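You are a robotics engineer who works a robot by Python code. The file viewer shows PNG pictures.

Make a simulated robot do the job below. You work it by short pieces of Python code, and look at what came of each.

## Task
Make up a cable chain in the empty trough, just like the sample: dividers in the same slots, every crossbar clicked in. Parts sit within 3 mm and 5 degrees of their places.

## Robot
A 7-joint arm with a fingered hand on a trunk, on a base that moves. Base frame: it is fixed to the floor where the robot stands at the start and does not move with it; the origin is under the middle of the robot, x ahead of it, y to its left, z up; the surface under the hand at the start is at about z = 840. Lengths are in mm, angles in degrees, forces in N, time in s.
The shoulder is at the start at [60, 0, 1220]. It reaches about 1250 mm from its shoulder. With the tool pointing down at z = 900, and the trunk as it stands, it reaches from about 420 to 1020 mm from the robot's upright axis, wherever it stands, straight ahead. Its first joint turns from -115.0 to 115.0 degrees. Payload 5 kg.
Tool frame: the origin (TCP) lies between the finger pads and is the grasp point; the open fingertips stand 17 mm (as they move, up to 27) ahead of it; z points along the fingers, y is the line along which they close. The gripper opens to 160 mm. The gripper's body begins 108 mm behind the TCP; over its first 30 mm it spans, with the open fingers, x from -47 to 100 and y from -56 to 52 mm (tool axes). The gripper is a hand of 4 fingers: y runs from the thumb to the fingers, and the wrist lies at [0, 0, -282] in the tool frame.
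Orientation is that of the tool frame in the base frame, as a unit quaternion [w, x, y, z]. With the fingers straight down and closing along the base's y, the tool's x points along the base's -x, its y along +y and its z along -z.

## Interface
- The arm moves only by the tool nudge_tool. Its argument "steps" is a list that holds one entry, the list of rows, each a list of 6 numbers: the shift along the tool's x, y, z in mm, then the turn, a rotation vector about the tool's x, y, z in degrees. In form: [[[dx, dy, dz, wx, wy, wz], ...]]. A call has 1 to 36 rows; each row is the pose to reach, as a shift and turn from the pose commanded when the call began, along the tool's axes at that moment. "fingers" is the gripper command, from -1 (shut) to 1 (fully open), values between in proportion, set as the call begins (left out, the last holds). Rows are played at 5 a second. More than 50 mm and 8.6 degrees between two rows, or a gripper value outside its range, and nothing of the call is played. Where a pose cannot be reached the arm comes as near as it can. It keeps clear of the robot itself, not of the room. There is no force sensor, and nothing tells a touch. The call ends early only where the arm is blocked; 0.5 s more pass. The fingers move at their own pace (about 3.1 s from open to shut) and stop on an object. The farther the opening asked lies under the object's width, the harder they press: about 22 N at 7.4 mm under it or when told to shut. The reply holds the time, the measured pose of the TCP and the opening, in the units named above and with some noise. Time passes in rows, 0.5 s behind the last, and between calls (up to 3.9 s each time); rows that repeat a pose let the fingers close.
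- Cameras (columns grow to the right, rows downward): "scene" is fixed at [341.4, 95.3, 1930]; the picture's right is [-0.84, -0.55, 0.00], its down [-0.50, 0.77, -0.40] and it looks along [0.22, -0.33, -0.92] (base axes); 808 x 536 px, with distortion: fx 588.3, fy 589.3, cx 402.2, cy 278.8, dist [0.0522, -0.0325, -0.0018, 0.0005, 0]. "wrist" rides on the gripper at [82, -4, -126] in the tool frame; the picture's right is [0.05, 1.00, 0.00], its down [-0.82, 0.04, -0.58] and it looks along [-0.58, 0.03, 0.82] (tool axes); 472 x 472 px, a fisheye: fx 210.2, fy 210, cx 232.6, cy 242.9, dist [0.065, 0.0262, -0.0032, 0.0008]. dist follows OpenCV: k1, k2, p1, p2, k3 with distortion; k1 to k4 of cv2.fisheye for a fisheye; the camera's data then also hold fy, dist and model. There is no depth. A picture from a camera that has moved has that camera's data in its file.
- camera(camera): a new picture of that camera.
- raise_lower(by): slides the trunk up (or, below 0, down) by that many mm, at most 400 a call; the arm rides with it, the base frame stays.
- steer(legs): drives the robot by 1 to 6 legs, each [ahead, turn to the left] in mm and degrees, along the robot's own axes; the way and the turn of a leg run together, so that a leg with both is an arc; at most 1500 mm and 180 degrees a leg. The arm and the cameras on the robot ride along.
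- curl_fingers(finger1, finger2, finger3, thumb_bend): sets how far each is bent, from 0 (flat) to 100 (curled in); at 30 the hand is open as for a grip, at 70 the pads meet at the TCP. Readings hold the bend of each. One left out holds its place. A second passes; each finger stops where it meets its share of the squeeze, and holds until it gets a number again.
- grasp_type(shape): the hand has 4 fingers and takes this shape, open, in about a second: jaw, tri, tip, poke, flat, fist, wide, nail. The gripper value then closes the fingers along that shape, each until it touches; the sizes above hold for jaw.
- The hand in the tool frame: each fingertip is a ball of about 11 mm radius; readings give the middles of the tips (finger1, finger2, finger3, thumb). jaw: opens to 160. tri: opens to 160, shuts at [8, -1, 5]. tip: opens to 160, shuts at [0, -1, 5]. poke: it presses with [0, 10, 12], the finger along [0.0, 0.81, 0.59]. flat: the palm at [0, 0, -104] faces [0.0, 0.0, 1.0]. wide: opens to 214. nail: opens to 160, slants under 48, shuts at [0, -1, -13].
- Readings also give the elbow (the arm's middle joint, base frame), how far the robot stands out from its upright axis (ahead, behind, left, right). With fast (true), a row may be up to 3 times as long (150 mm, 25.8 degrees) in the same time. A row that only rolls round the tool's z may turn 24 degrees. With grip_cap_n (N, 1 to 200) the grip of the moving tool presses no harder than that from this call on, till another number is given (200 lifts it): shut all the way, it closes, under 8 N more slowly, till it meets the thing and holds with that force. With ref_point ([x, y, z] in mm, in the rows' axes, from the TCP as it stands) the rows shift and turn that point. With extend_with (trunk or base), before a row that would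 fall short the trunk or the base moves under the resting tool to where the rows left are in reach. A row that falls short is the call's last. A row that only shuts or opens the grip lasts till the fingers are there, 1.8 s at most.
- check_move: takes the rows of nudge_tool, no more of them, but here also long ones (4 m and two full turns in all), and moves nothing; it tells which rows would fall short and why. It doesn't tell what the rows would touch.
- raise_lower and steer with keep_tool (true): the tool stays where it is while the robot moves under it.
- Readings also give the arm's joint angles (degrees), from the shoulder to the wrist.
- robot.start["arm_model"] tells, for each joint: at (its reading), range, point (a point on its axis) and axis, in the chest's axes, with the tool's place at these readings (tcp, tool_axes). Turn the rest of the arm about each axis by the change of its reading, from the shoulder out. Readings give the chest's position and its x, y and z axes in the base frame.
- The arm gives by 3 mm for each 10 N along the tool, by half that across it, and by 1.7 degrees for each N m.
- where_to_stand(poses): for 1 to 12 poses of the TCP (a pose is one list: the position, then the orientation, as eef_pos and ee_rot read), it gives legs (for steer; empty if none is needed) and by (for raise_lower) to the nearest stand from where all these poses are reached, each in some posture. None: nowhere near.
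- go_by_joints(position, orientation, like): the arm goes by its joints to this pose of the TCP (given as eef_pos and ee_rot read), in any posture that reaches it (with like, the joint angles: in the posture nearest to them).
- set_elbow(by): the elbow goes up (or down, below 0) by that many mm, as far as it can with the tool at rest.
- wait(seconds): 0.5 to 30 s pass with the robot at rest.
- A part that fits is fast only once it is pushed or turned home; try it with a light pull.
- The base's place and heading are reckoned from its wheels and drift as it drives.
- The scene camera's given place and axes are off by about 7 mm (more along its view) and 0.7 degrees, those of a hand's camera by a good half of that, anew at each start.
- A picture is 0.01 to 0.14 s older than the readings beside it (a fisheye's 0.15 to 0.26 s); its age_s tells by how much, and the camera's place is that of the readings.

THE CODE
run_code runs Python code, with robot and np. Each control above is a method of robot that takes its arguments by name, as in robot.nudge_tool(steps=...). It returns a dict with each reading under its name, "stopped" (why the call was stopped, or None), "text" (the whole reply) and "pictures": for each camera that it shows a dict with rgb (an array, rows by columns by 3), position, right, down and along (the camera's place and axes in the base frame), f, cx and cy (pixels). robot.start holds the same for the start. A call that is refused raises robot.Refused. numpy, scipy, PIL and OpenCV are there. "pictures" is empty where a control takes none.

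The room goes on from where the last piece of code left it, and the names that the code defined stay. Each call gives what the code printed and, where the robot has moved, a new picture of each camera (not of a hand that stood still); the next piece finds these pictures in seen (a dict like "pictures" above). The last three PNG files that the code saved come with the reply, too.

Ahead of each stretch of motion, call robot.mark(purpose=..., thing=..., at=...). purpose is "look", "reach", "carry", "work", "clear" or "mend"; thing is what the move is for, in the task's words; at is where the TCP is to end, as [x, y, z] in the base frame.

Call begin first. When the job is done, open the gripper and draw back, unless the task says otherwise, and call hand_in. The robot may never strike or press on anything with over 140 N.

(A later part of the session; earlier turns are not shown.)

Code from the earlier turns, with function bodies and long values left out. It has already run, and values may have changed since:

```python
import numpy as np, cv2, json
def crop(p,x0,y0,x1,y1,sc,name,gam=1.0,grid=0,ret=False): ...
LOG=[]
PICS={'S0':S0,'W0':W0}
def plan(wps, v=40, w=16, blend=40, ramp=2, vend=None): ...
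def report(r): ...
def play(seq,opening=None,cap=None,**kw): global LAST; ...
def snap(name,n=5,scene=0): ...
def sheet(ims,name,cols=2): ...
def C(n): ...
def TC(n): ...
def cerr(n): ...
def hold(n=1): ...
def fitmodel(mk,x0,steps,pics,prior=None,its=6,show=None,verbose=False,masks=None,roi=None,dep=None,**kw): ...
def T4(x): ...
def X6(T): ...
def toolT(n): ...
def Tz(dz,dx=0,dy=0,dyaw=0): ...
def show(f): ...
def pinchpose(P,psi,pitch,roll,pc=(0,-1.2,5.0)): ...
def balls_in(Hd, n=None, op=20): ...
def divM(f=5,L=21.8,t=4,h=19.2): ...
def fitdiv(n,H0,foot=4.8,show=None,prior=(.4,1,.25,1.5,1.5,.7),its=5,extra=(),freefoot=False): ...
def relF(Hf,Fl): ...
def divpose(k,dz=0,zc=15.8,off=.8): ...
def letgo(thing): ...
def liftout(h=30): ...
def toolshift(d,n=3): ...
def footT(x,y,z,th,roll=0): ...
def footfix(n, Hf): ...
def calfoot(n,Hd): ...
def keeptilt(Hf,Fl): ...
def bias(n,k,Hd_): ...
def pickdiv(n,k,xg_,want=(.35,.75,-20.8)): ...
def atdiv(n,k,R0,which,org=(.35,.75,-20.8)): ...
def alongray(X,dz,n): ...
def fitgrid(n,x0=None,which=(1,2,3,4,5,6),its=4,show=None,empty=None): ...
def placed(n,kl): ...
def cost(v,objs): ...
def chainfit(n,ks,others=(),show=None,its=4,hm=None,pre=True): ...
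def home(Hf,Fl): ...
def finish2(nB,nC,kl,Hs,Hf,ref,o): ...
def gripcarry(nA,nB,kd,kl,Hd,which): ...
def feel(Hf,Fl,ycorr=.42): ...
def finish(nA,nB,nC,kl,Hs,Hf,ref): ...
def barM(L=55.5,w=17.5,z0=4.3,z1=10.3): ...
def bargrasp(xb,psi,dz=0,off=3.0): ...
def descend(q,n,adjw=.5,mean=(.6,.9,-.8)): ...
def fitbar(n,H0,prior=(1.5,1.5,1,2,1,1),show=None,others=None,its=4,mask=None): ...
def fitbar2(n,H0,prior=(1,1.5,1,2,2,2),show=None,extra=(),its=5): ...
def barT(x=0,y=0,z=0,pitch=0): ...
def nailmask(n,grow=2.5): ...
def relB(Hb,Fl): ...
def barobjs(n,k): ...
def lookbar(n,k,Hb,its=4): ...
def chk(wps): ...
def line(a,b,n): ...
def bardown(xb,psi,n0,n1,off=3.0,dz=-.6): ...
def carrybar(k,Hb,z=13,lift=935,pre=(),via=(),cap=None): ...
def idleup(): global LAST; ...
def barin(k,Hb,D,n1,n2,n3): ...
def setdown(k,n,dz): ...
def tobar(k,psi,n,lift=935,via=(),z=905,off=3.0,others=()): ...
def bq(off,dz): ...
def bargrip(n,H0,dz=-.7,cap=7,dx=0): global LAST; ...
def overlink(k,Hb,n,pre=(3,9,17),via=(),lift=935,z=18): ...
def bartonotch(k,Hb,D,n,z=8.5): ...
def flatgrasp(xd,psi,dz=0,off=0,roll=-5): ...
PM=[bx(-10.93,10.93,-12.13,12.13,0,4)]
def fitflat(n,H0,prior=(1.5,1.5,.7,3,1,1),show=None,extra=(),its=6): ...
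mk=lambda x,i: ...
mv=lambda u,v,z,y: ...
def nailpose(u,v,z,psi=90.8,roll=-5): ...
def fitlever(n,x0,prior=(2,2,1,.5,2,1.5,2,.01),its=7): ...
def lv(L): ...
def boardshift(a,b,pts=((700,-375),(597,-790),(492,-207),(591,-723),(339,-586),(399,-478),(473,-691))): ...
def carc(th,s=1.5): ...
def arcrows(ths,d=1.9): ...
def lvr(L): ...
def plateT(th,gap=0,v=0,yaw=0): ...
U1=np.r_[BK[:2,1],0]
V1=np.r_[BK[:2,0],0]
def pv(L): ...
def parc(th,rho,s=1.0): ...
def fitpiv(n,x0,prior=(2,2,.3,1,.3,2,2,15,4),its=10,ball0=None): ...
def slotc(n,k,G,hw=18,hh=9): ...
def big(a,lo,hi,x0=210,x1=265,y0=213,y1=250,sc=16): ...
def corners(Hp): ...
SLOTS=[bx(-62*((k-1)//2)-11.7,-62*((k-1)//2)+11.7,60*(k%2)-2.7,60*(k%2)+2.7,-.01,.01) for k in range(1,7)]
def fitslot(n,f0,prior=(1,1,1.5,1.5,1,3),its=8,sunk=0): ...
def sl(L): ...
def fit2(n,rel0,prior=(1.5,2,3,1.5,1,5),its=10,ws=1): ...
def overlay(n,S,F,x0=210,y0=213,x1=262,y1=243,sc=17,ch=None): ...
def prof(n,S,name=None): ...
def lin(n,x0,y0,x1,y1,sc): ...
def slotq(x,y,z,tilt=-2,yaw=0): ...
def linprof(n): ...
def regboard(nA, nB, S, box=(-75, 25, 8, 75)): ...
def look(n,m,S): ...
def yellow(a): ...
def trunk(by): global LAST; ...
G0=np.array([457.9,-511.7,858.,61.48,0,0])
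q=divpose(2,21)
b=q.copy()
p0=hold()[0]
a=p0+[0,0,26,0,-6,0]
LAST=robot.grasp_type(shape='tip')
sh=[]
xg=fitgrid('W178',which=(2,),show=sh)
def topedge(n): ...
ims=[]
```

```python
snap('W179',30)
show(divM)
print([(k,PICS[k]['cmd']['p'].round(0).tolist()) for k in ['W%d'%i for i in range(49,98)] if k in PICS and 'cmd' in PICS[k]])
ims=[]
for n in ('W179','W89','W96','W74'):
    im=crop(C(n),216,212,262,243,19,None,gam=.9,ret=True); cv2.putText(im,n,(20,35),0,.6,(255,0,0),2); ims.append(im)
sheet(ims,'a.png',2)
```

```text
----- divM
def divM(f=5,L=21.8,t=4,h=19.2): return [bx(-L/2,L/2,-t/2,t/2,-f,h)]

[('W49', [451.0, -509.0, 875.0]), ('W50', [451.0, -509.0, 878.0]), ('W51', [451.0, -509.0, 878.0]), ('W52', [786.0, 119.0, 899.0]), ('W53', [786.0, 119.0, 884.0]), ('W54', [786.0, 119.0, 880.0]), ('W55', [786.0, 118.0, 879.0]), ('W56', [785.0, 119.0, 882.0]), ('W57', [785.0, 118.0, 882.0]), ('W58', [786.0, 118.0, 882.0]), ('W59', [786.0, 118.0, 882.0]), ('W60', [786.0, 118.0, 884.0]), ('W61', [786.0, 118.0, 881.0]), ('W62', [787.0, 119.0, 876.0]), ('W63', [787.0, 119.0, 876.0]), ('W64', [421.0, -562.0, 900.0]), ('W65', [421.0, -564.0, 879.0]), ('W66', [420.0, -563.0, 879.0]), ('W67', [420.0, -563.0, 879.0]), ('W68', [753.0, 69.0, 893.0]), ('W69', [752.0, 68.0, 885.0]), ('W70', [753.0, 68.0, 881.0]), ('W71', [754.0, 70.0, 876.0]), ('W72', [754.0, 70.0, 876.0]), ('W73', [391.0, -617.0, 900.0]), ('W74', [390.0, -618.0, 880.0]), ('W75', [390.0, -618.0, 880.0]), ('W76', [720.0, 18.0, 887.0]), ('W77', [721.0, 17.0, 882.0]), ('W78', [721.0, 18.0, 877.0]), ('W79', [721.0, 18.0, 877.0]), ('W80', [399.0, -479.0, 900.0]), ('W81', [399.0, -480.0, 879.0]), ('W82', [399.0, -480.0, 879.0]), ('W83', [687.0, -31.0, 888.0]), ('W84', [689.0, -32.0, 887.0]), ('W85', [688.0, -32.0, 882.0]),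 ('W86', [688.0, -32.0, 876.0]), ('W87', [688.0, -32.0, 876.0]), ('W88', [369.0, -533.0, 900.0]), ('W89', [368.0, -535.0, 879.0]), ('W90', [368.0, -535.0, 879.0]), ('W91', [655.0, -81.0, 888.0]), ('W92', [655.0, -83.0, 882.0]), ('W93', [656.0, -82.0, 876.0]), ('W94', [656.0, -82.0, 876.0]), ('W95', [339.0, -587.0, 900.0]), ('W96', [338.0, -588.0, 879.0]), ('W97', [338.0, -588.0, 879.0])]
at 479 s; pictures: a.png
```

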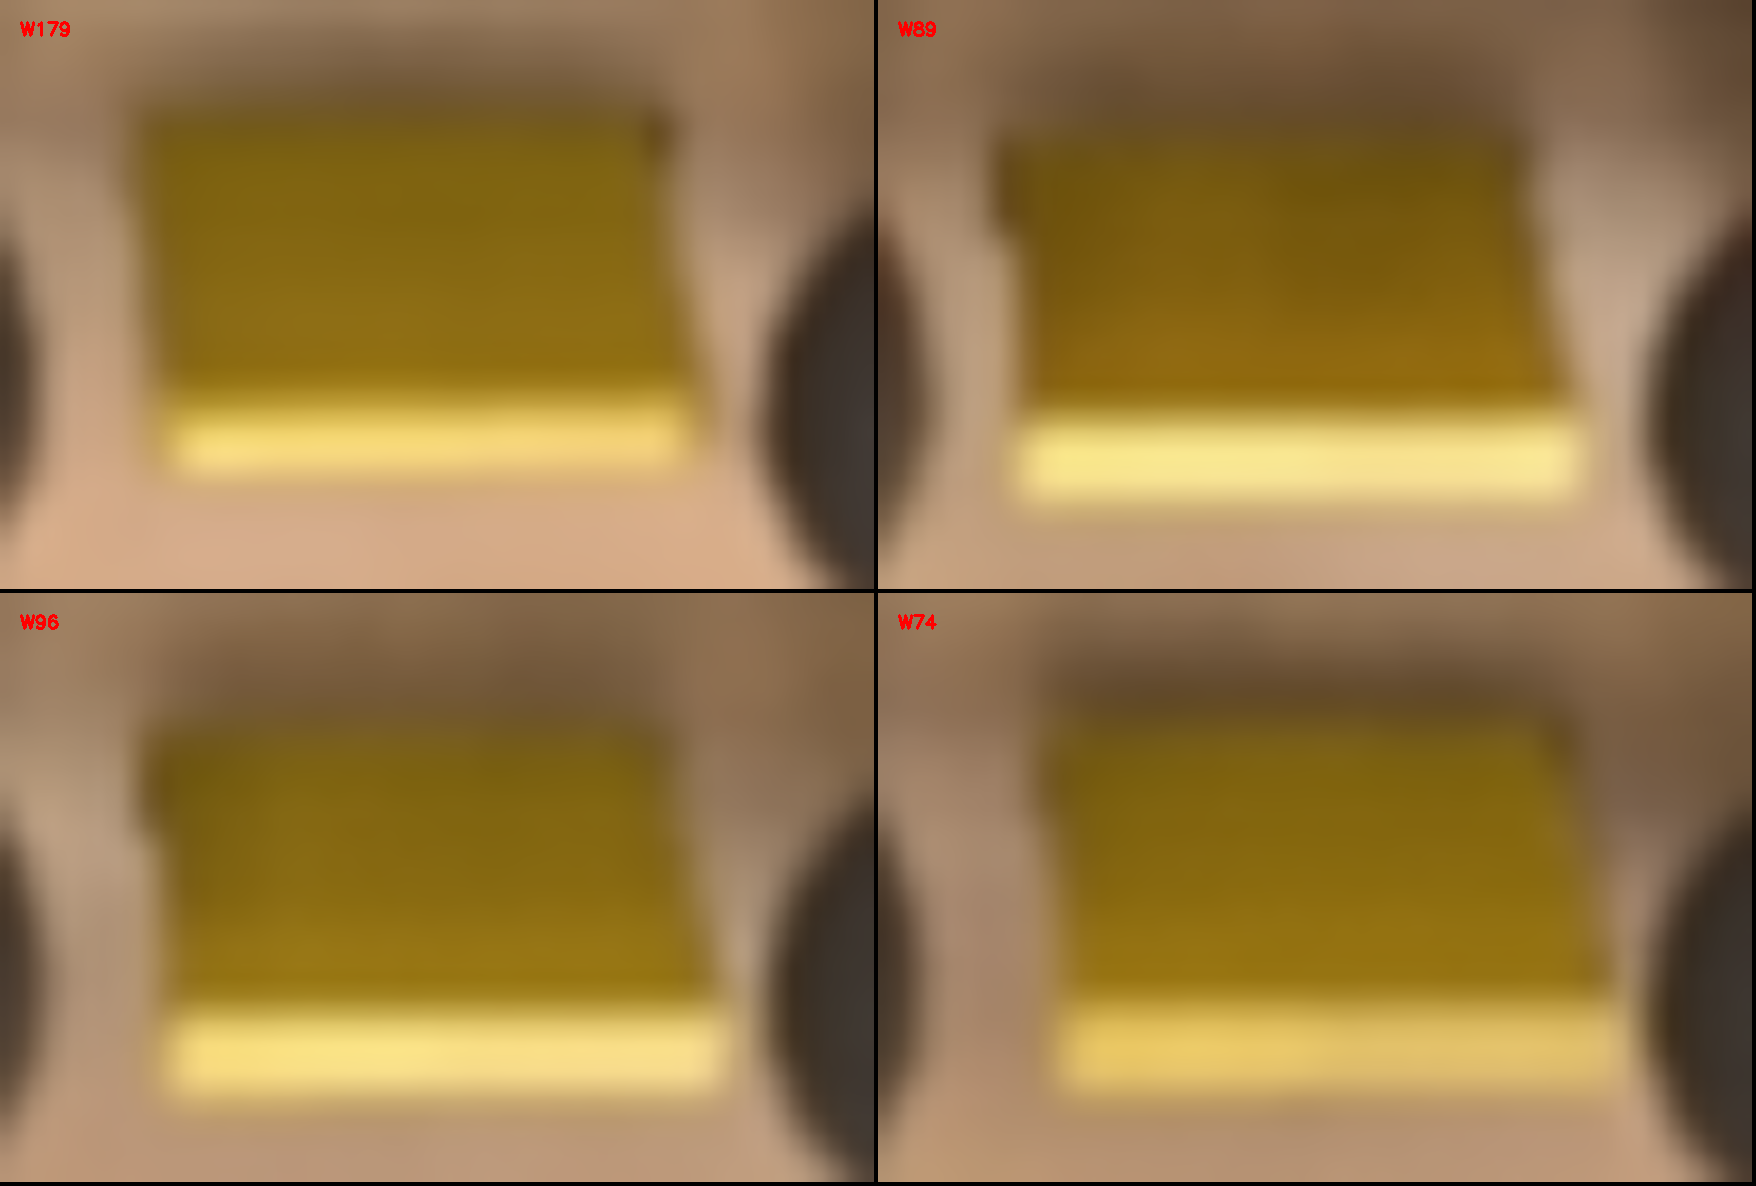

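```python
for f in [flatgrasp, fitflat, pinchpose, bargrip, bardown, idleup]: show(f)
for n in ('W140','W141','W142','W143','W144','W145','W157','W158','W159','W160'):
    c=PICS[n]['cmd']; r=PICS[n]['read']; print(n,c['p'].round(1),round(c['psi'],1),c.get('pitch'),round(c.get('roll'),1),toolT(n)[:3,3].round(1),r['fingertips'][1][1:],r['fingertips'][3][1:])
i=[k for k,(q,r) in enumerate(LOG) if abs(q[2]-880.9)<.05 and abs(q[0]-534.8)<.1][0]
for q,r in LOG[i-6:i+1]: print(q.round(1),r['time'],r['opening'])
sheet([crop(C(n),185,200,290,275,8,None,gam=.7,ret=True,grid=10) for n in ('W157','W158','W142','W143')],'a.png',2)
```

```text
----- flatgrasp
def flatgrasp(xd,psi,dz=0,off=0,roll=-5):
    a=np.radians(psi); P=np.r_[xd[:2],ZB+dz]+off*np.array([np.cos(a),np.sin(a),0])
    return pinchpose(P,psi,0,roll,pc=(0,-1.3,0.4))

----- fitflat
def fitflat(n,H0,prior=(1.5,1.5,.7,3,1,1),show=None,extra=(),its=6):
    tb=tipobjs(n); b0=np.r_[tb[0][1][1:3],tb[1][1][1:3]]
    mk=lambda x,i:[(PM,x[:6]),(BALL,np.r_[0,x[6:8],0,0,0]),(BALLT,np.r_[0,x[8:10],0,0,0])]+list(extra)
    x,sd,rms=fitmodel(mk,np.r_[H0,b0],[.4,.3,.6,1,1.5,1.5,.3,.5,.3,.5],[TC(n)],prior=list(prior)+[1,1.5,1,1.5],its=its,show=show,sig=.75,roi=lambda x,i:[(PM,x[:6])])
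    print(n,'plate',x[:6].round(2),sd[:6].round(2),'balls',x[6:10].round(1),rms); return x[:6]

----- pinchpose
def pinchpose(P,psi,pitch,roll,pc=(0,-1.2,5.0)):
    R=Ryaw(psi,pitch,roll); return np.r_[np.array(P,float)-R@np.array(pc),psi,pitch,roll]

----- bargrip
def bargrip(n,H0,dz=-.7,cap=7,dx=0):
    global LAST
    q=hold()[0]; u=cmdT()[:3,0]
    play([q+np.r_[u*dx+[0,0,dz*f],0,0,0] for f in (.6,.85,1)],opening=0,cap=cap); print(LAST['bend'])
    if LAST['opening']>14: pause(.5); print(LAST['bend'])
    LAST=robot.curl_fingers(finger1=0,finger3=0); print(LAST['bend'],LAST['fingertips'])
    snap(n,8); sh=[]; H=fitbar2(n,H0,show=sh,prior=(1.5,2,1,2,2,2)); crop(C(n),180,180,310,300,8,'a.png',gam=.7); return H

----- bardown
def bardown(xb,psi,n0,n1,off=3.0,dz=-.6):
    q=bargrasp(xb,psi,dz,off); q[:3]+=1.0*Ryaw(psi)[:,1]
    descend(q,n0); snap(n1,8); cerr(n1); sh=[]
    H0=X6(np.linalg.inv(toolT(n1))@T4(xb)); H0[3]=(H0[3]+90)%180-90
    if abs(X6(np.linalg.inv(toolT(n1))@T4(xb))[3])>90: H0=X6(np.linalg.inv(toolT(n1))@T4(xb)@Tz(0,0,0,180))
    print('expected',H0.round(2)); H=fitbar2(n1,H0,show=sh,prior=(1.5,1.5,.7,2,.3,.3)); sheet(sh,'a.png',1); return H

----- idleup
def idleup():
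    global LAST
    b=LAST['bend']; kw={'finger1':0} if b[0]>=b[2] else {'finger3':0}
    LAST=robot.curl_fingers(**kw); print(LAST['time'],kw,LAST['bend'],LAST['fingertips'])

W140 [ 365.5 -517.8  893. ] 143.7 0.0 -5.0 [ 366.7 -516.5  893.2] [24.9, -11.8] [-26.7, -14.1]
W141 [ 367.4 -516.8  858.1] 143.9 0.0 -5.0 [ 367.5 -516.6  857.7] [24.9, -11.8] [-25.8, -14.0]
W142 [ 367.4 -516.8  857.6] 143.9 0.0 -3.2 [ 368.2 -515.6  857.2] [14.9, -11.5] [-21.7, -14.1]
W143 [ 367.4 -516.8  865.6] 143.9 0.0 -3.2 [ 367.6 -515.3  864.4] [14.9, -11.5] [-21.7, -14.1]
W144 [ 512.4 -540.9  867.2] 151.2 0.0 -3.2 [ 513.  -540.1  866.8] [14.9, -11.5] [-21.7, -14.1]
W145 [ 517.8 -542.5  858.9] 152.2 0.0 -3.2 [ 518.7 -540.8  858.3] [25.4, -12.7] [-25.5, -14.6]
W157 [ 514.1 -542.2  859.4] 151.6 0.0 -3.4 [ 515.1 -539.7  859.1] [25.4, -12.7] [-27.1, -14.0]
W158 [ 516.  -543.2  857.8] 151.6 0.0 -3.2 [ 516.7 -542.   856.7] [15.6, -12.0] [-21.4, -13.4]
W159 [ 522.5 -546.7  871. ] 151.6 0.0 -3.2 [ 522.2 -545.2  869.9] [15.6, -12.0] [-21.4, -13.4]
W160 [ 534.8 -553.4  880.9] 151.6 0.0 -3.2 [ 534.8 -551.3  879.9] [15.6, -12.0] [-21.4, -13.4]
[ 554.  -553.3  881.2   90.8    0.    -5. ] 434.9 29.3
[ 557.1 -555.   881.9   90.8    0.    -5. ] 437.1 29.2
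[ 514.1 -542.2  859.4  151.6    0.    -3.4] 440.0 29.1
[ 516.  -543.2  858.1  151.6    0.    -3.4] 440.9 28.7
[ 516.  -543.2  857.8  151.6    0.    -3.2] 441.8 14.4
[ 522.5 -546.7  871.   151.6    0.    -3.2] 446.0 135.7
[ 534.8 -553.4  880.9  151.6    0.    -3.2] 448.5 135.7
at 479 s; pictures: a.png
```

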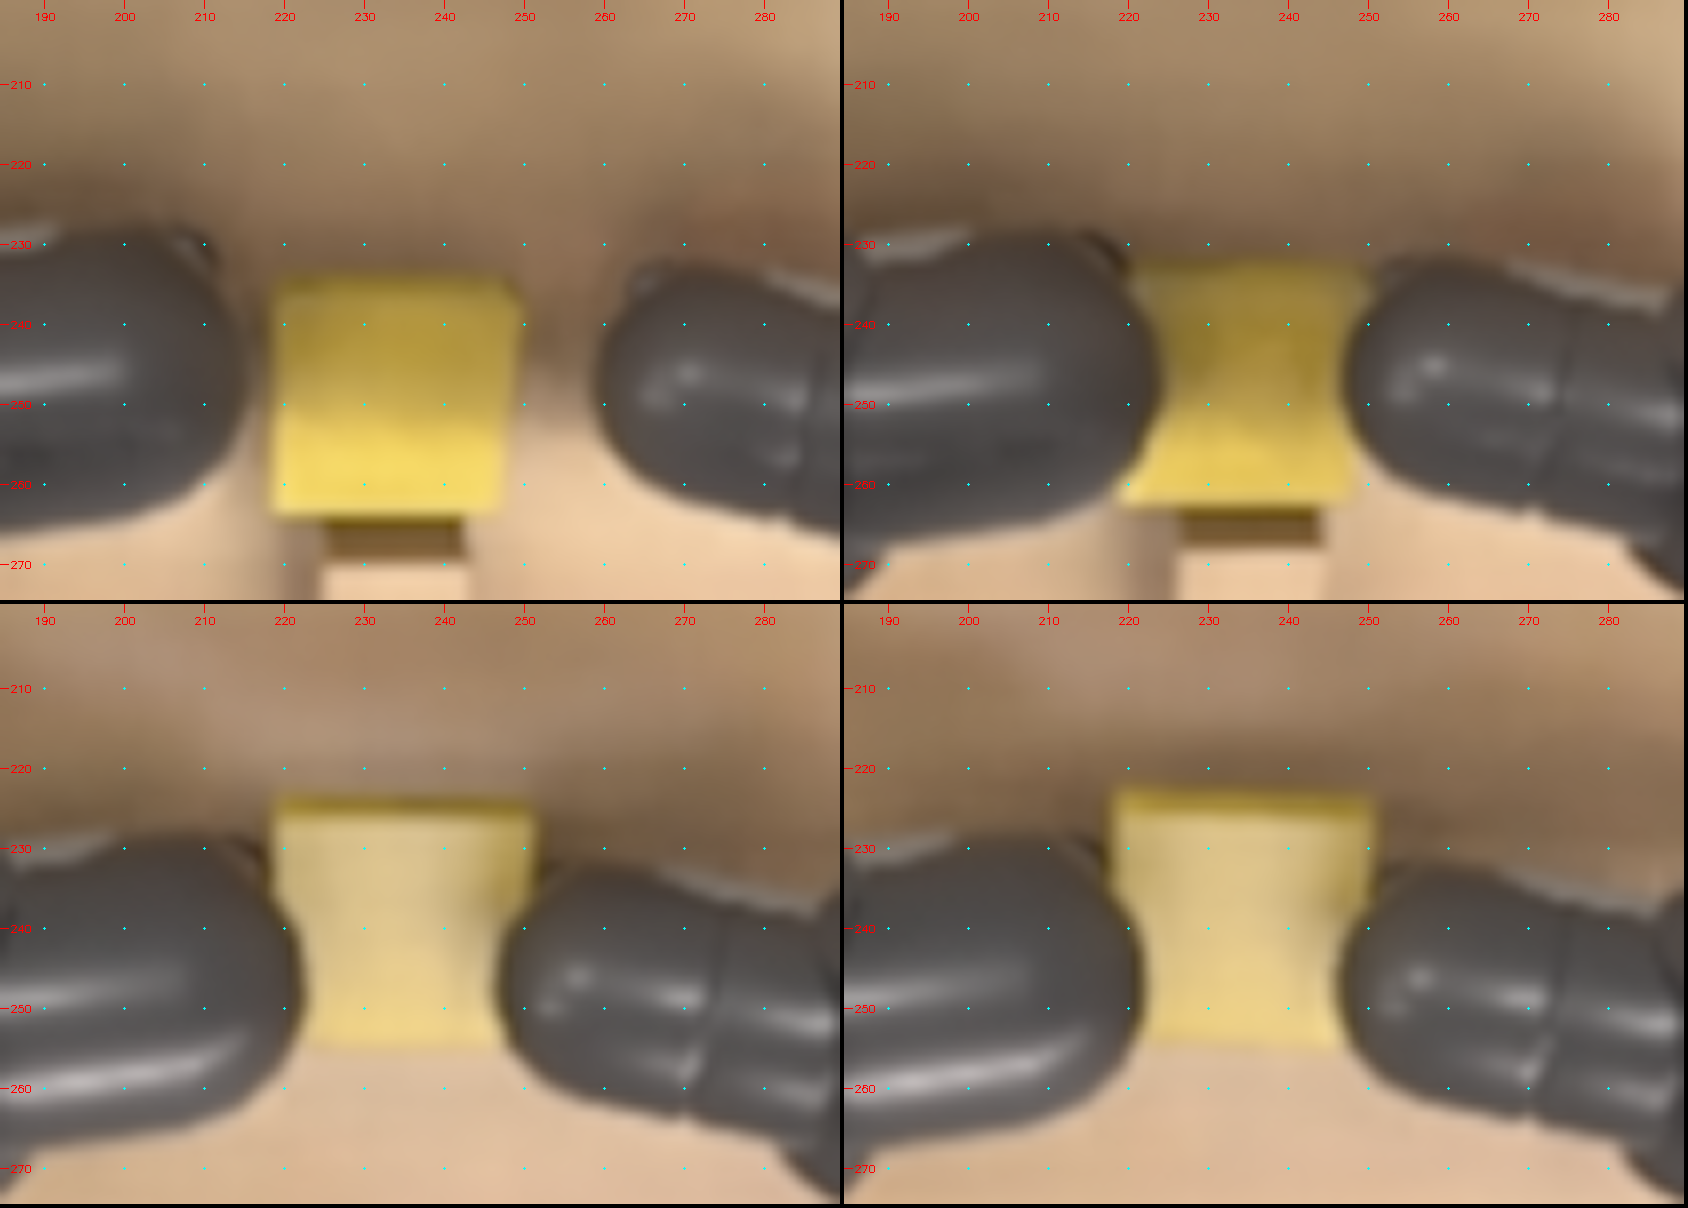

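```python
def slotpose(x,y,z,pitch=0,roll=-3.2,pc=(0,-2.0,-1.5),yaw=0):
    # hand pose with the nail pinch at (x,y,z) of the slot-2 frame
    P=(T4(G0)@[x,y,z+.2,1])[:3]; return pinchpose(P,G0[3]+90+yaw,pitch,roll,pc=pc)
E0=np.array([.3,1.4,-.6,0,0,0])
q=slotpose(0,0,16+9)-E0; b=q.copy(); b[2]=912
robot.mark(purpose='mend',thing='divider',at=[round(float(g)) for g in slotpose(0,0,16)[:3]])
p0=hold()[0]
play(plan([p0+[0,0,18,0,0,0],b],v=20,blend=[8],ramp=2))
LAST=robot.grasp_type(shape='nail'); report(LAST)
play([b+(q-b)*s for s in (.02,.06,.12,.2,.3,.42,.55,.68,.8,.9,.97,1,1,1)],opening=28)
snap('W180',8); cerr('W180')
sh=[]; xg=fitgrid('W180',which=(2,),show=sh); sheet(sh+[crop(C('W180'),185,190,290,265,8,None,gam=.7,ret=True,grid=10)],'a.png',1)
```

```text
t 480.2 pos [460.6, -511.7, 910.5] cmd [ 458.6 -511.3  912. ] psi 151.5 err [ 2.  -0.4 -1.5] roterr [-0.27 -0.18  0.08] open 27.7 stopped None
   tips [[29.8, 125.3, -14.8], [0.5, 23.6, 6.4], [-29.6, 123.1, -13.5], [0.3, -26.9, 4.3]] J [62.0, 43.1, 11.3, 104.9, -8.1, 34.1, -108.2] chestz 1218.4
t 481.1 pos [460.7, -511.4, 910.4] cmd [ 458.6 -511.3  912. ] psi 151.5 err [ 2.1 -0.1 -1.6] roterr [-0.27 -0.18  0.08] open 159.0 stopped None
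   tips [[29.8, 125.3, -14.8], [0.9, 88.6, 6.8], [-29.6, 123.1, -13.5], [-0.5, -89.2, 6.1]] J [61.9, 43.1, 11.3, 104.9, -8.2, 34.1, -108.2] chestz 1218.5
t 486.5 pos [458.3, -512.0, 882.1] cmd [ 458.6 -511.3  882.4] psi 151.5 err [-0.3 -0.7 -0.3] roterr [-0.27 -0.18  0.08] open 29.0 stopped None
   tips [[29.8, 125.3, -14.8], [-0.6, 25.4, -11.6], [-29.8, 122.4, -12.7], [0.3, -26.6, -12.7]] J [61.7, 45.6, 10.8, 104.7, -8.7, 31.7, -108.0] chestz 1218.5
W180 est-cmd [ 0.04  0.51 -0.3 ] cam [ 0.4  1.7 -0.3] read [-0.3 -0.7 -0.3] rot(world) [ 0.06 -0.37 -0.1 ]
W180 grid in tool [  0.06   2.86 -24.06 -89.96   3.2    0.41] [0.05 0.05 0.15 0.03 0.09 0.12] [6.4] world [ 458.01 -512.04  857.92   61.42   -0.23    0.11]
at 487 s; pictures: scene, wrist, a.png
```

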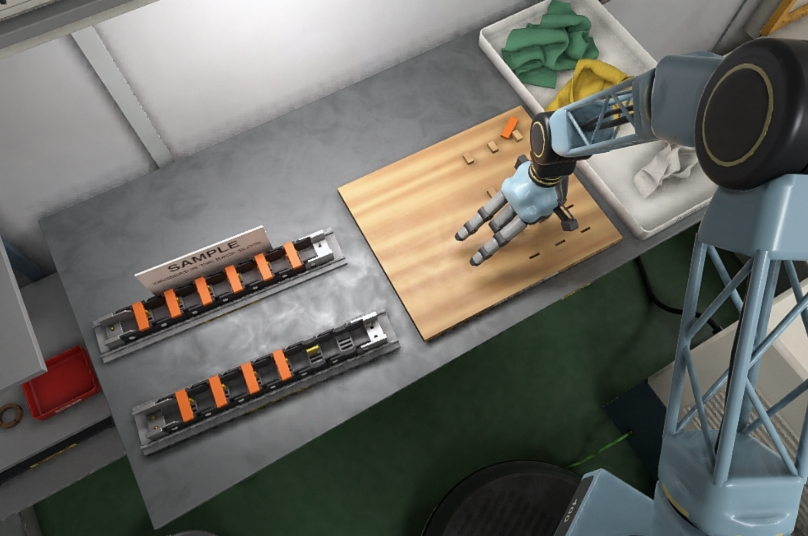

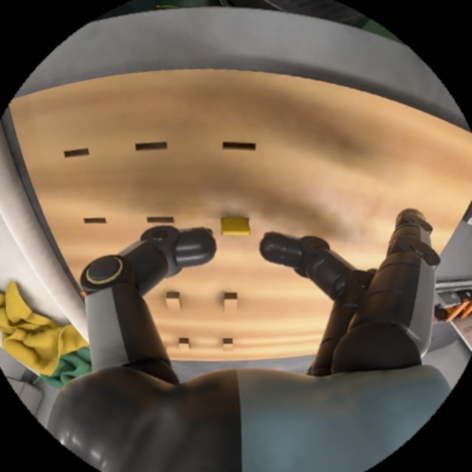

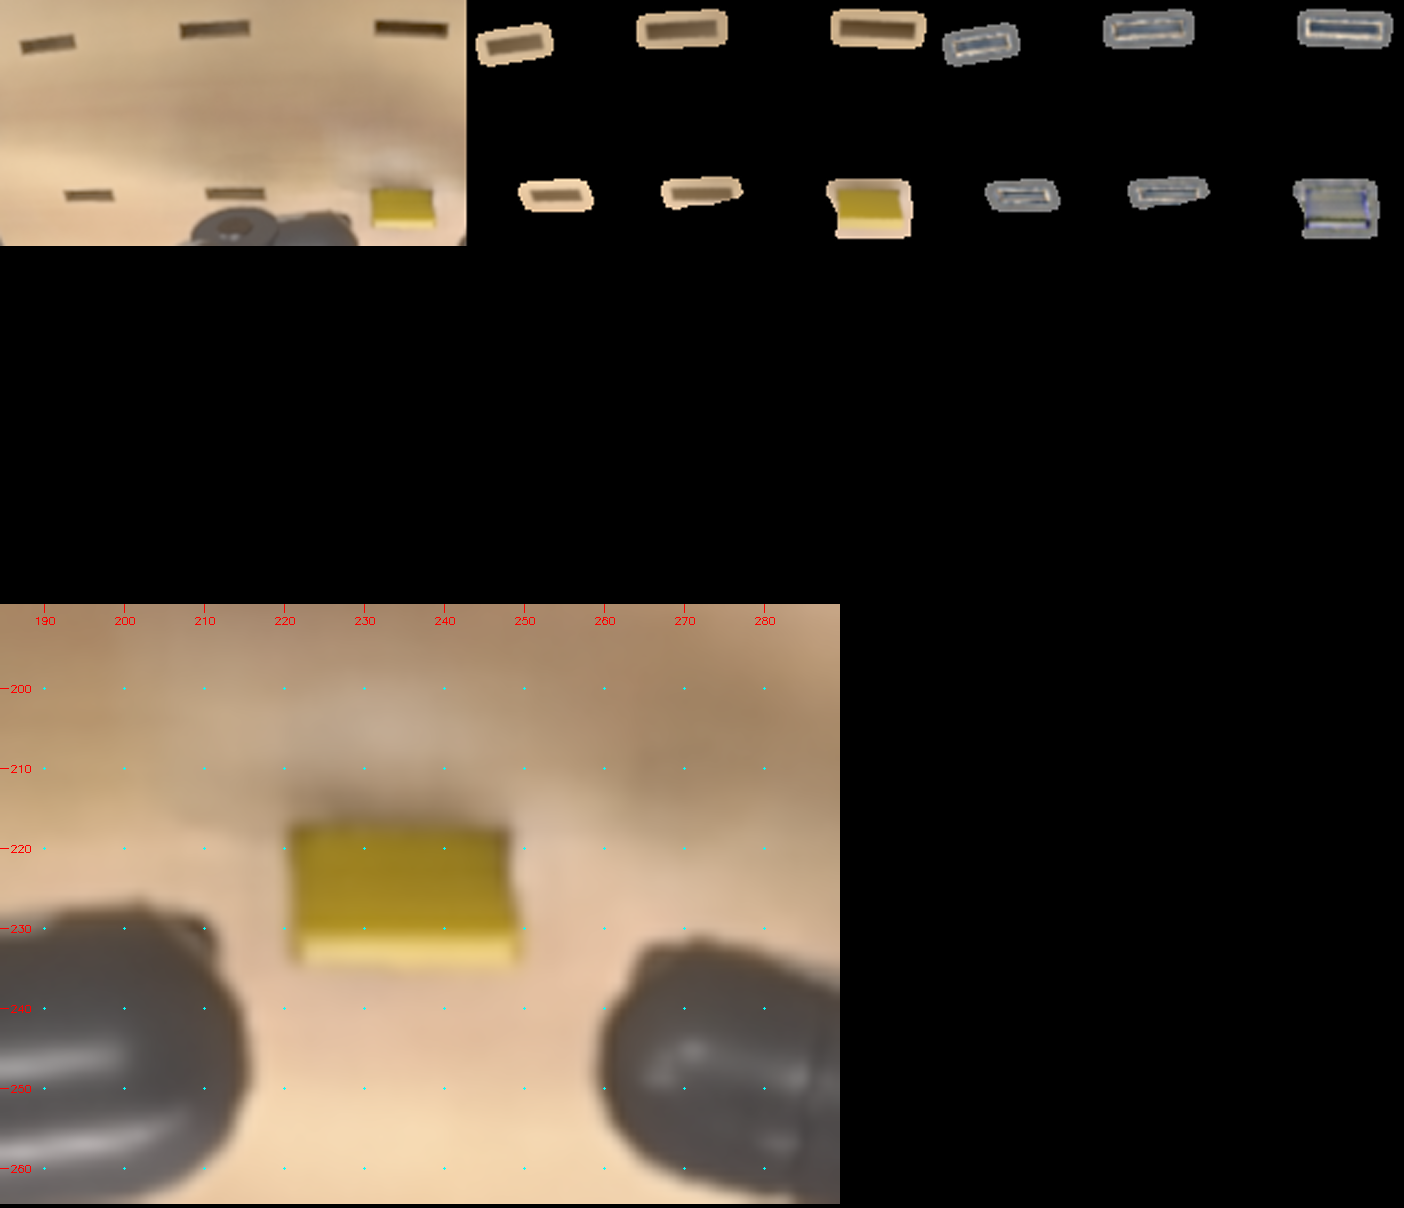

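```python
play(sl([(-.2,.1,-4),(-.4,.2,-8.2),(-.4,.2,-9.6),(-.4,.2,-9.6)]))
snap('W181',6); xg=fitgrid('W181',xg+[0,-.5,9.6,0,0,0],which=(2,))
pin=np.linalg.inv(T4(xg))@[0,2,1.5,1]; print('pinch in slot frame',pin.round(2))
if abs(pin[2]-16)<.9 and abs(pin[1])<1.6 and abs(pin[0])<1.5:
    play(hold(2),opening=0,cap=5); print(LAST['bend'])
    LAST=robot.curl_fingers(finger1=0,finger3=0); report(LAST); print(LAST['bend'])
    snap('W182',8); xg2=fitgrid('W182',xg,which=())
    sheet([crop(C(n),185,200,290,265,8,None,gam=.7,ret=True,grid=10) for n in ('W181','W182')],'a.png',2)
```

```text
t 487.6 pos [457.9, -511.5, 871.9] cmd [ 458.2 -511.5  872.8] psi 151.5 err [-0.3  0.  -0.9] roterr [-0.27 -0.18  0.08] open 29.0 stopped None
   tips [[29.8, 125.3, -14.8], [-0.6, 25.4, -11.6], [-29.8, 122.4, -12.7], [0.3, -26.6, -12.7]] J [61.6, 46.6, 10.7, 104.6, -8.9, 30.9, -107.9] chestz 1218.4
W181 grid in tool [ -0.7    2.41 -13.9  -89.93   3.09   0.13] [0.05 0.06 0.15 0.03 0.08 0.11] [5.78] world [ 458.83 -511.86  857.48   61.47   -0.35   -0.12]
pinch in slot frame [-0.42  0.74 15.4   1.  ]
t 489.3 pos [457.9, -511.5, 872.4] cmd [ 458.2 -511.5  872.8] psi 151.5 err [-0.3  0.  -0.4] roterr [-0.27 -0.18  0.08] open 12.9 stopped None
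   tips [[29.7, 110.2, -2.7], [-0.2, 15.7, -10.9], [-29.7, 112.0, -4.4], [-0.5, -21.1, -14.4]] J [61.6, 46.5, 10.7, 104.6, -8.9, 30.9, -107.9] chestz 1218.5
[14.0, 72.0, 12.0, 56.0]
t 490.3 pos [457.9, -511.5, 872.4] cmd [ 458.2 -511.5  872.8] psi 151.5 err [-0.3  0.  -0.4] roterr [-0.27 -0.18  0.08] open 125.6 stopped None
   tips [[30.2, 116.6, -8.4], [-0.2, 15.7, -10.9], [-29.4, 117.6, -8.1], [-0.5, -21.1, -14.4]] J [61.6, 46.5, 10.7, 104.6, -8.9, 30.9, -107.9] chestz 1218.5
[10.0, 72.0, 8.0, 56.0]
W182 grid in tool [ -0.75   2.51 -15.1  -90.04   3.71   0.25] [0.05 0.06 0.18 0.03 0.1  0.11] [5.91] world [ 458.87 -511.9   856.74   61.36    0.28   -0.01]
at 490 s; pictures: scene, wrist, a.png
```

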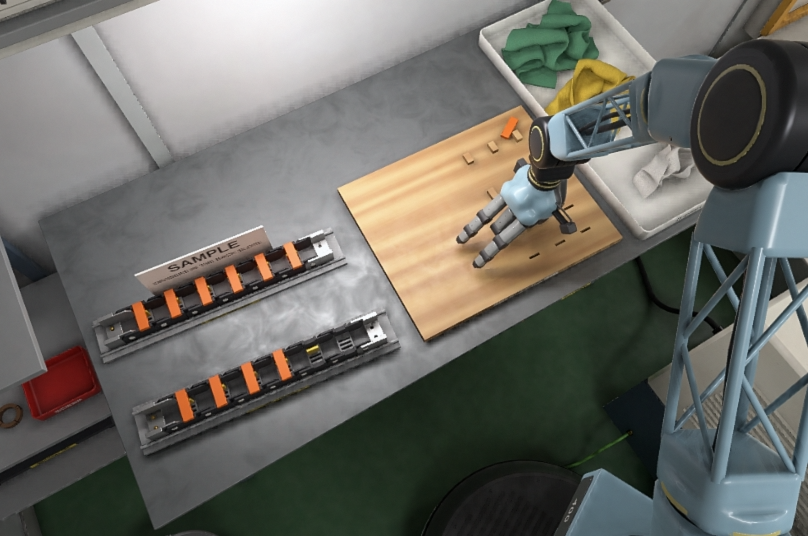

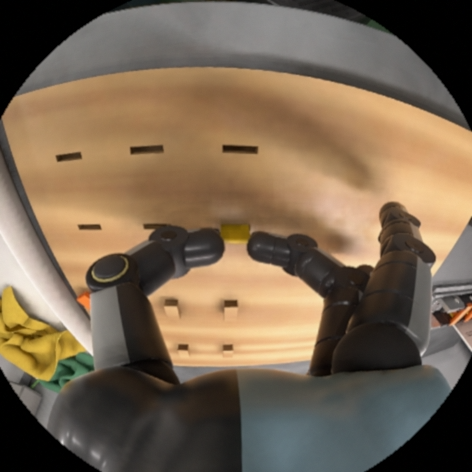

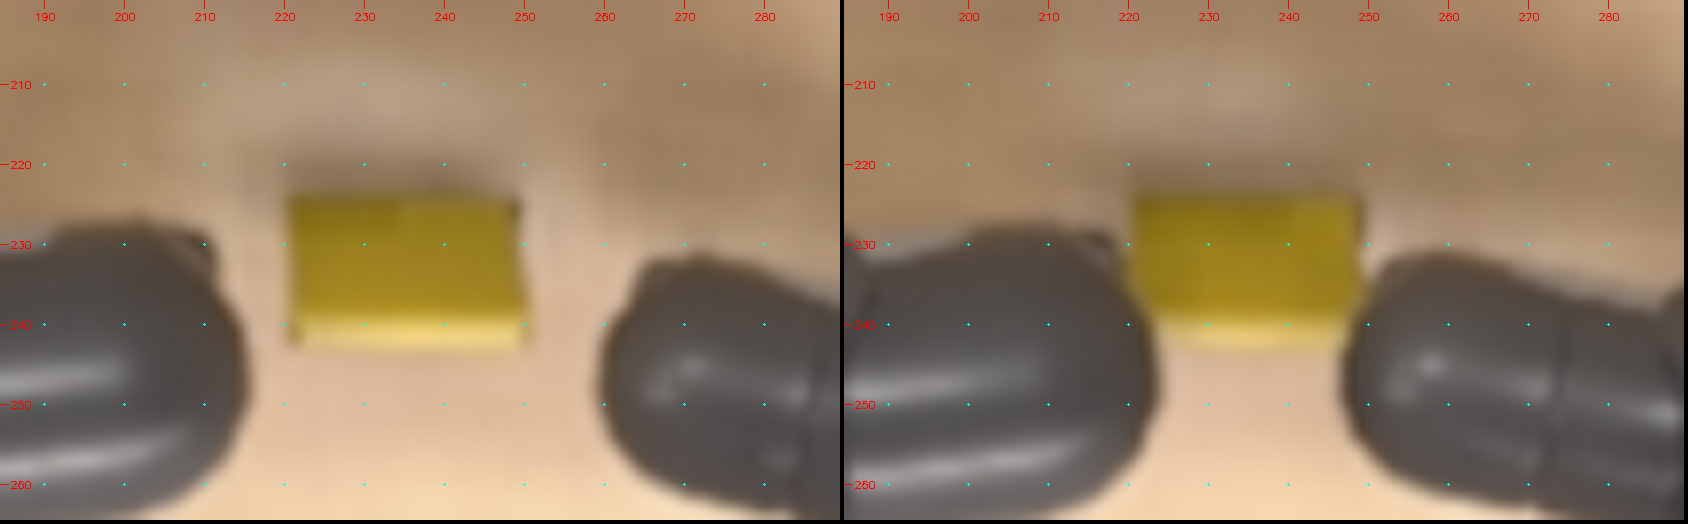

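```python
Q2=hold()[0].copy()
def arc(ph,s=18.7):
    a=np.radians(ph); return Q2+np.r_[U1*(-2.65+2*np.cos(a)-s*np.sin(a))+[0,0,2*np.sin(a)+s*np.cos(a)-15.7],0,0,0]
play([Q2+[0,0,1.8,0,0,0]]+[arc(p) for p in (1,8,18,29,39,46,48,48)])
snap('W183',8); cerr('W183')
crop(C('W183'),185,195,290,270,10,'a.png',gam=.7,grid=10)
```

```text
t 492.4 pos [473.2, -517.5, 870.1] cmd [ 471.6 -518.8  871.1] psi 151.5 err [ 1.6  1.3 -1. ] roterr [-0.27 -0.18  0.08] open 126.3 stopped None
   tips [[30.2, 116.6, -8.4], [-0.2, 15.7, -10.9], [-29.7, 117.7, -9.5], [-0.5, -21.1, -14.4]] J [60.8, 47.6, 10.7, 102.3, -8.9, 32.2, -107.3] chestz 1218.4
W183 est-cmd [ 1.48  1.99 -0.65] cam [ 1.4  2.7 -0.3] read [ 1.6  1.3 -1. ] rot(world) [ 0.03 -0.33 -0.1 ]
at 492 s; pictures: scene, wrist, a.png
```

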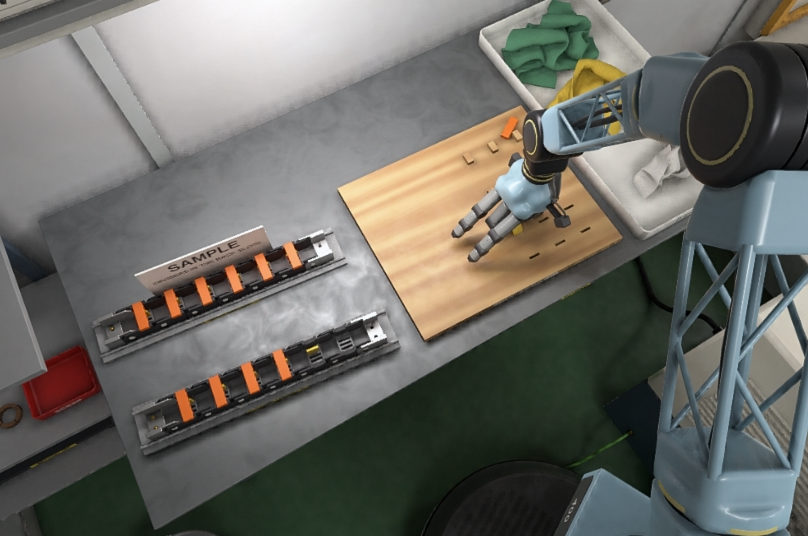

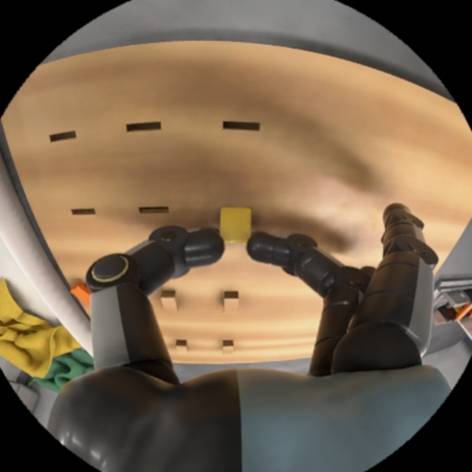

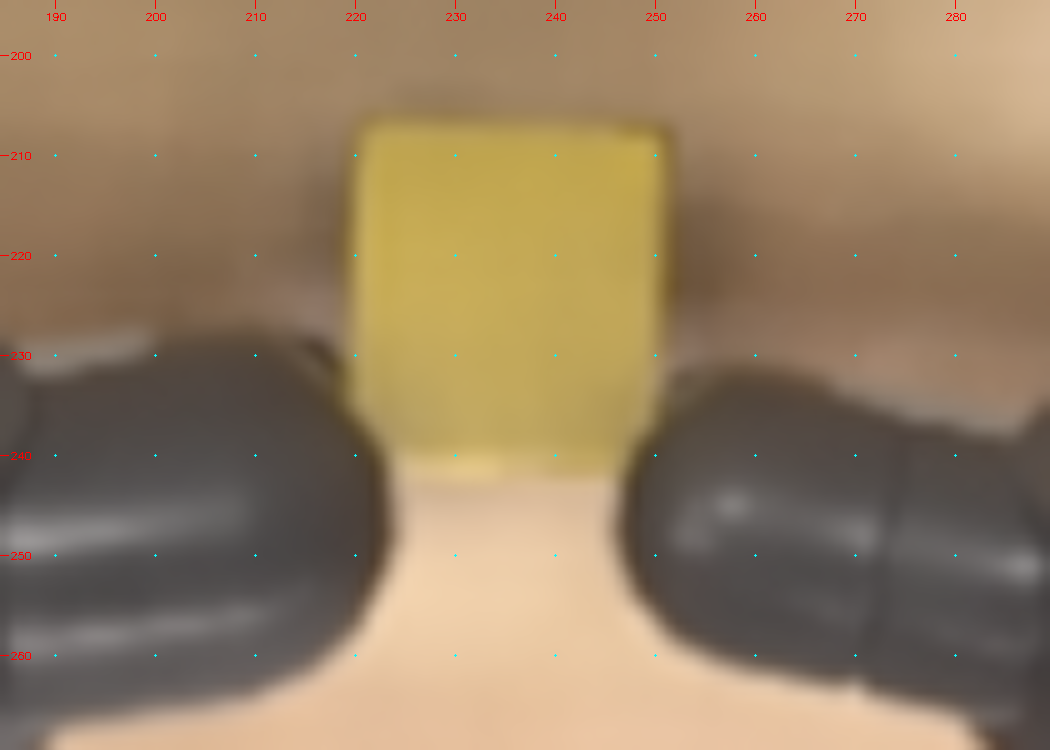

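```python
play([arc(p) for p in (55,66,77,85,88,88)])
play(hold(2),opening=28,cap=200)
snap('W184',8); cerr('W184')
def flatnow(n,y0=-12.8):
    H0=X6(np.linalg.inv(toolT(n))@T4(G0)@Tz(0,0,y0)); sh=[]
    H=fitflat(n,H0,prior=(2,2,.5,3,.5,.5),show=sh,its=8); w=X6(np.linalg.inv(T4(G0))@toolT(n)@T4(H)); print('plate in slot frame',w.round(2))
    sheet(sh+[crop(C(n),185,190,290,275,8,None,gam=.7,ret=True,grid=10)],'a.png',1); return H,w
H184,w184=flatnow('W184')
```

```text
t 494.0 pos [478.2, -522.7, 858.8] cmd [ 476.9 -521.6  859.8] psi 151.5 err [ 1.3 -1.1 -1. ] roterr [-0.27 -0.18  0.08] open 130.1 stopped None
   tips [[29.4, 123.5, -13.7], [0.3, 10.8, -12.9], [-30.2, 124.6, -15.0], [0.1, -19.1, -15.1]] J [60.6, 49.1, 10.6, 101.0, -9.1, 31.9, -107.2] chestz 1218.5
t 495.5 pos [477.1, -521.9, 859.1] cmd [ 476.9 -521.6  859.8] psi 151.5 err [ 0.2 -0.3 -0.7] roterr [-0.27 -0.18  0.08] open 30.8 stopped None
   tips [[29.6, 122.4, -12.3], [0.2, 26.5, -11.5], [-30.2, 124.1, -14.4], [0.2, -26.6, -14.1]] J [60.6, 49.1, 10.6, 101.0, -9.1, 32.0, -107.2] chestz 1218.5
W184 est-cmd [ 0.8  -0.06 -0.23] cam [1.4 0.1 0.2] read [ 0.2 -0.3 -0.7] rot(world) [ 0.09 -0.33 -0.11]
W184 plate [  9.46  -0.63  -2.17 -89.91   3.42   0.91] [0.29 0.21 0.44 0.72 0.48 0.46] balls [-26.5  11.5  26.6  14.1] [11.95]
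plate in slot frame [  1.46 -12.75  -0.64  -0.02  -0.02   0.66]
at 496 s; pictures: scene, wrist, a.png
```

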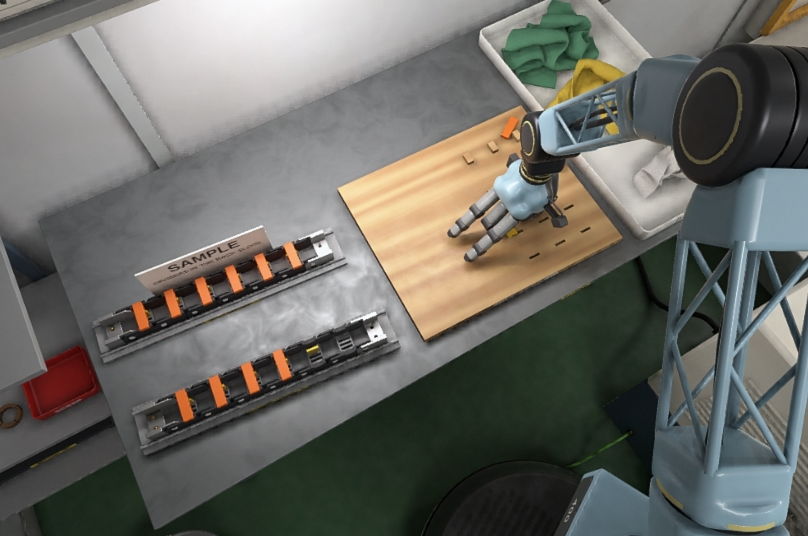

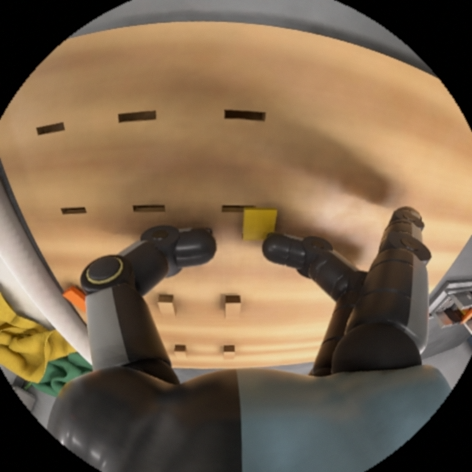

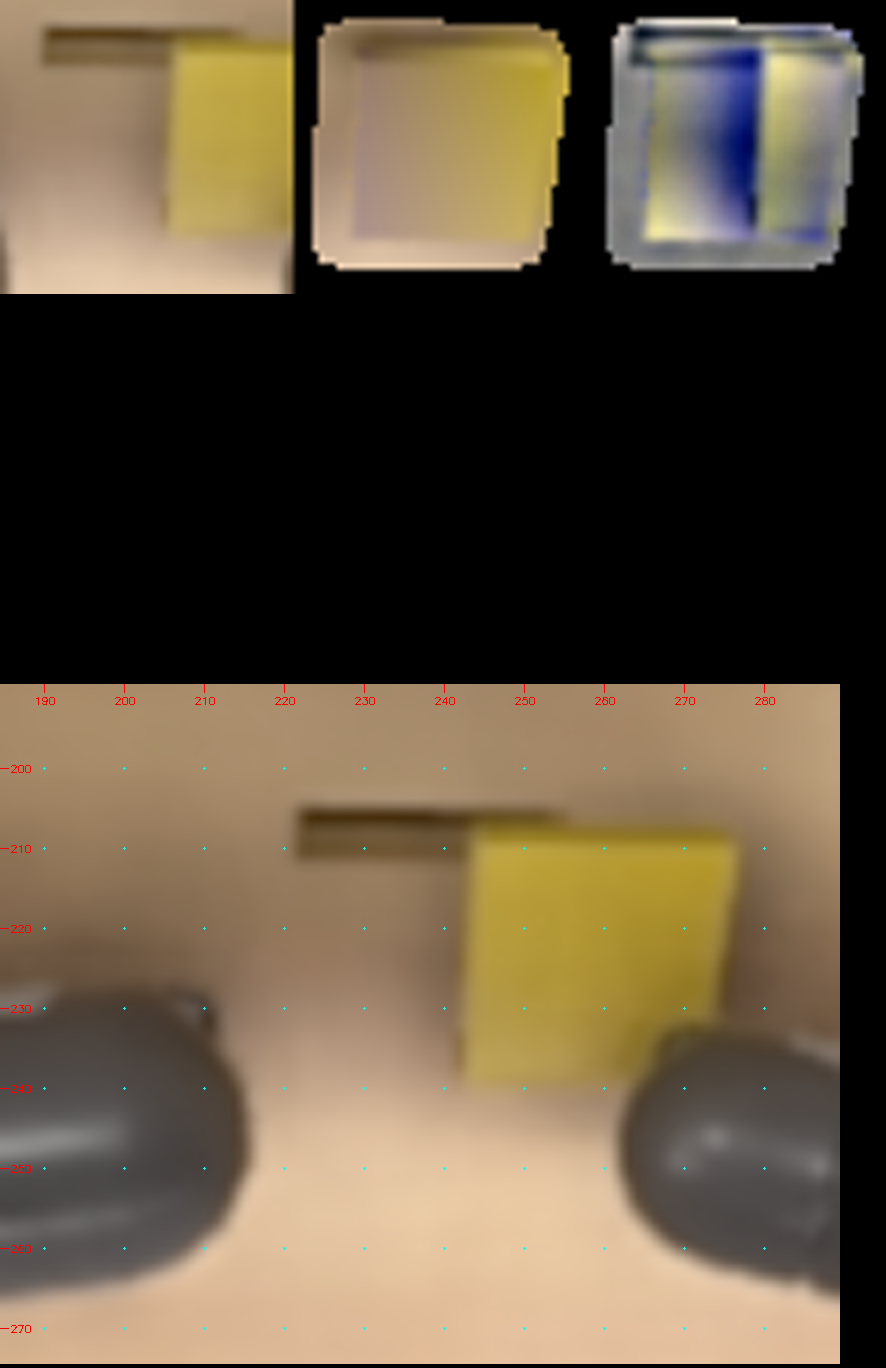

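```python
def flatnow(n,x0,y0):
    H0=X6(np.linalg.inv(toolT(n))@T4(G0)@Tz(.2,x0,y0)); sh=[]; p=TC(n)
    g=X6(np.linalg.inv(toolT(n))@T4(G0))
    mk=lambda x,i:[(PM,x[:6]),([SLOTS[1]],np.r_[x[6:8],g[2:]])]
    x,sd,rms=fitmodel(mk,np.r_[H0,g[:2]],[.4,.3,.6,1,1.5,1.5,.4,.4],[p],prior=[2,2,.5,3,.3,.3,2,2],its=8,show=sh,sig=.75,masks=[nailmask(n,1)],roi=lambda x,i:[(PM,x[:6])])
    H=x[:6]; w=X6(np.linalg.inv(T4(G0))@toolT(n)@T4(H)); print(n,'plate in tool',H.round(2),sd[:6].round(2),'in slot frame',w.round(2),rms)
    sheet(sh+[crop(C(n),185,190,290,275,8,None,gam=.7,ret=True,grid=10)],'a.png',1); return H,w
H184,w184=flatnow('W184',15.5,-12)
```

```text
W184 plate in tool [  9.84 -13.64  -2.24 -91.01   3.4    0.35] [0.24 0.16 0.4  0.72 0.3  0.3 ] in slot frame [ 14.45 -12.4    0.07  -1.12  -0.04   0.17] [5.53]
at 496 s; pictures: a.png
```

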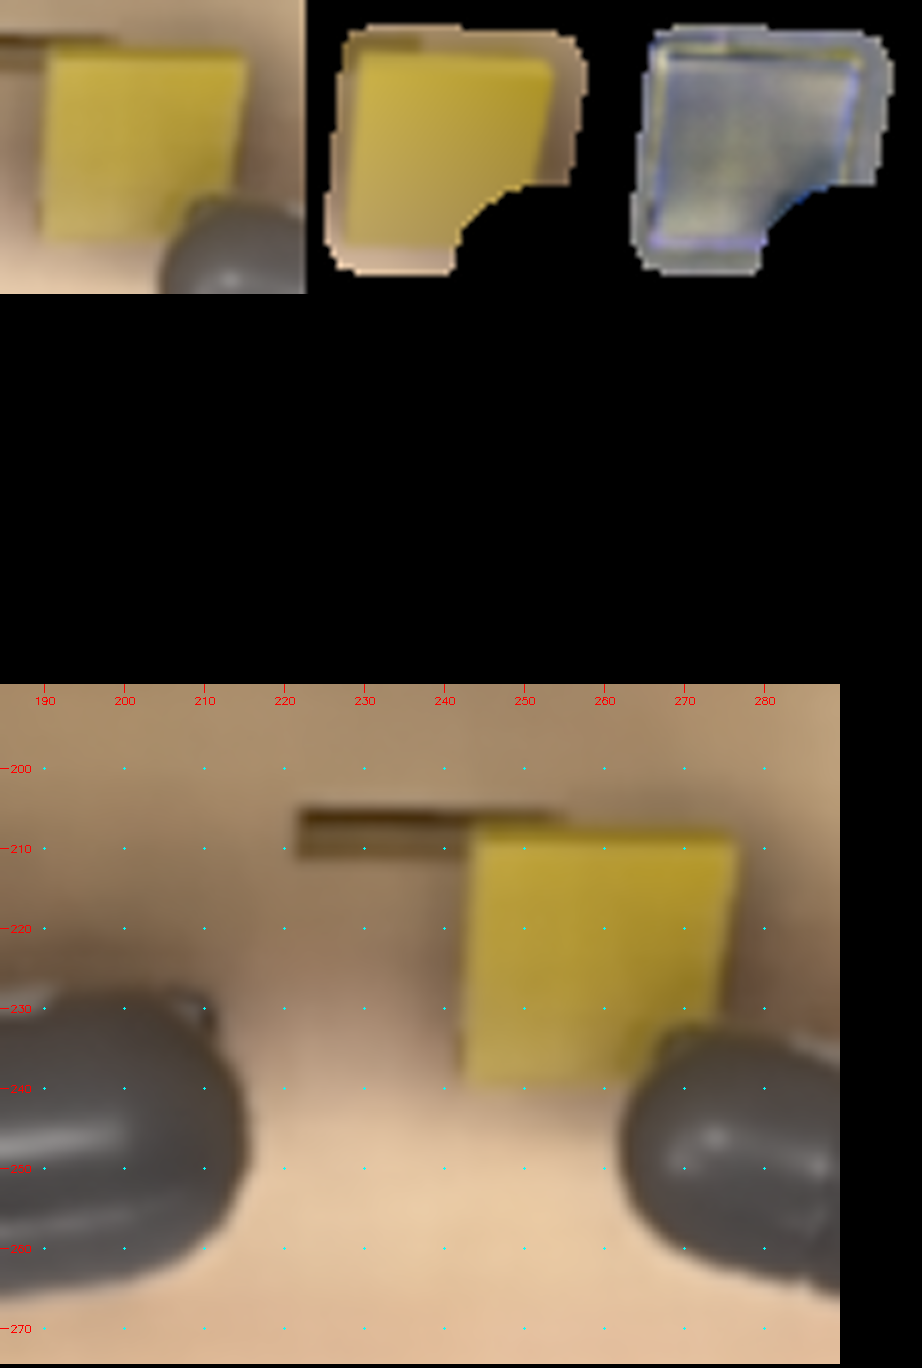

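```python
p0=hold()[0]; e=p0+np.r_[V1*15.6+U1*19.2+[0,0,-.6],-.9,0,0]
robot.mark(purpose='mend',thing='divider',at=[round(float(g)) for g in e[:3]])
play([p0+[0,0,3,0,0,0],p0+(e-p0)*.15+[0,0,6.5,0,0,0],p0+(e-p0)*.55+[0,0,7.5,0,0,0],p0+(e-p0)*.92+[0,0,6,0,0,0],e+[0,0,2.5,0,0,0],e,e,e])
snap('W185',8); cerr('W185')
H185,w185=flatnow('W185',14.45,-12.4)
```

```text
t 497.4 pos [467.9, -497.8, 858.7] cmd [ 467.5 -498.8  859.2] psi 150.6 err [ 0.4  1.  -0.5] roterr [-0.08 -0.33  0.12] open 28.7 stopped None
   tips [[29.6, 122.4, -12.3], [0.2, 25.0, -12.0], [-30.2, 124.1, -14.4], [0.2, -26.6, -14.1]] J [59.9, 47.5, 10.2, 105.0, -8.9, 29.2, -105.5] chestz 1218.5
W185 est-cmd [ 0.79  1.65 -1.01] cam [ 1.2  2.3 -1.6] read [ 0.4  1.  -0.5] rot(world) [-0.09 -0.33 -0.16]
W185 plate in tool [ -9.52   3.9   -1.08 -88.24   3.17   0.78] [0.15 0.08 0.24 0.46 0.29 0.29] in slot frame [ 13.73 -11.61  -1.09   0.69  -0.1    0.34] [6.91]
at 497 s; pictures: scene, wrist, a.png
```

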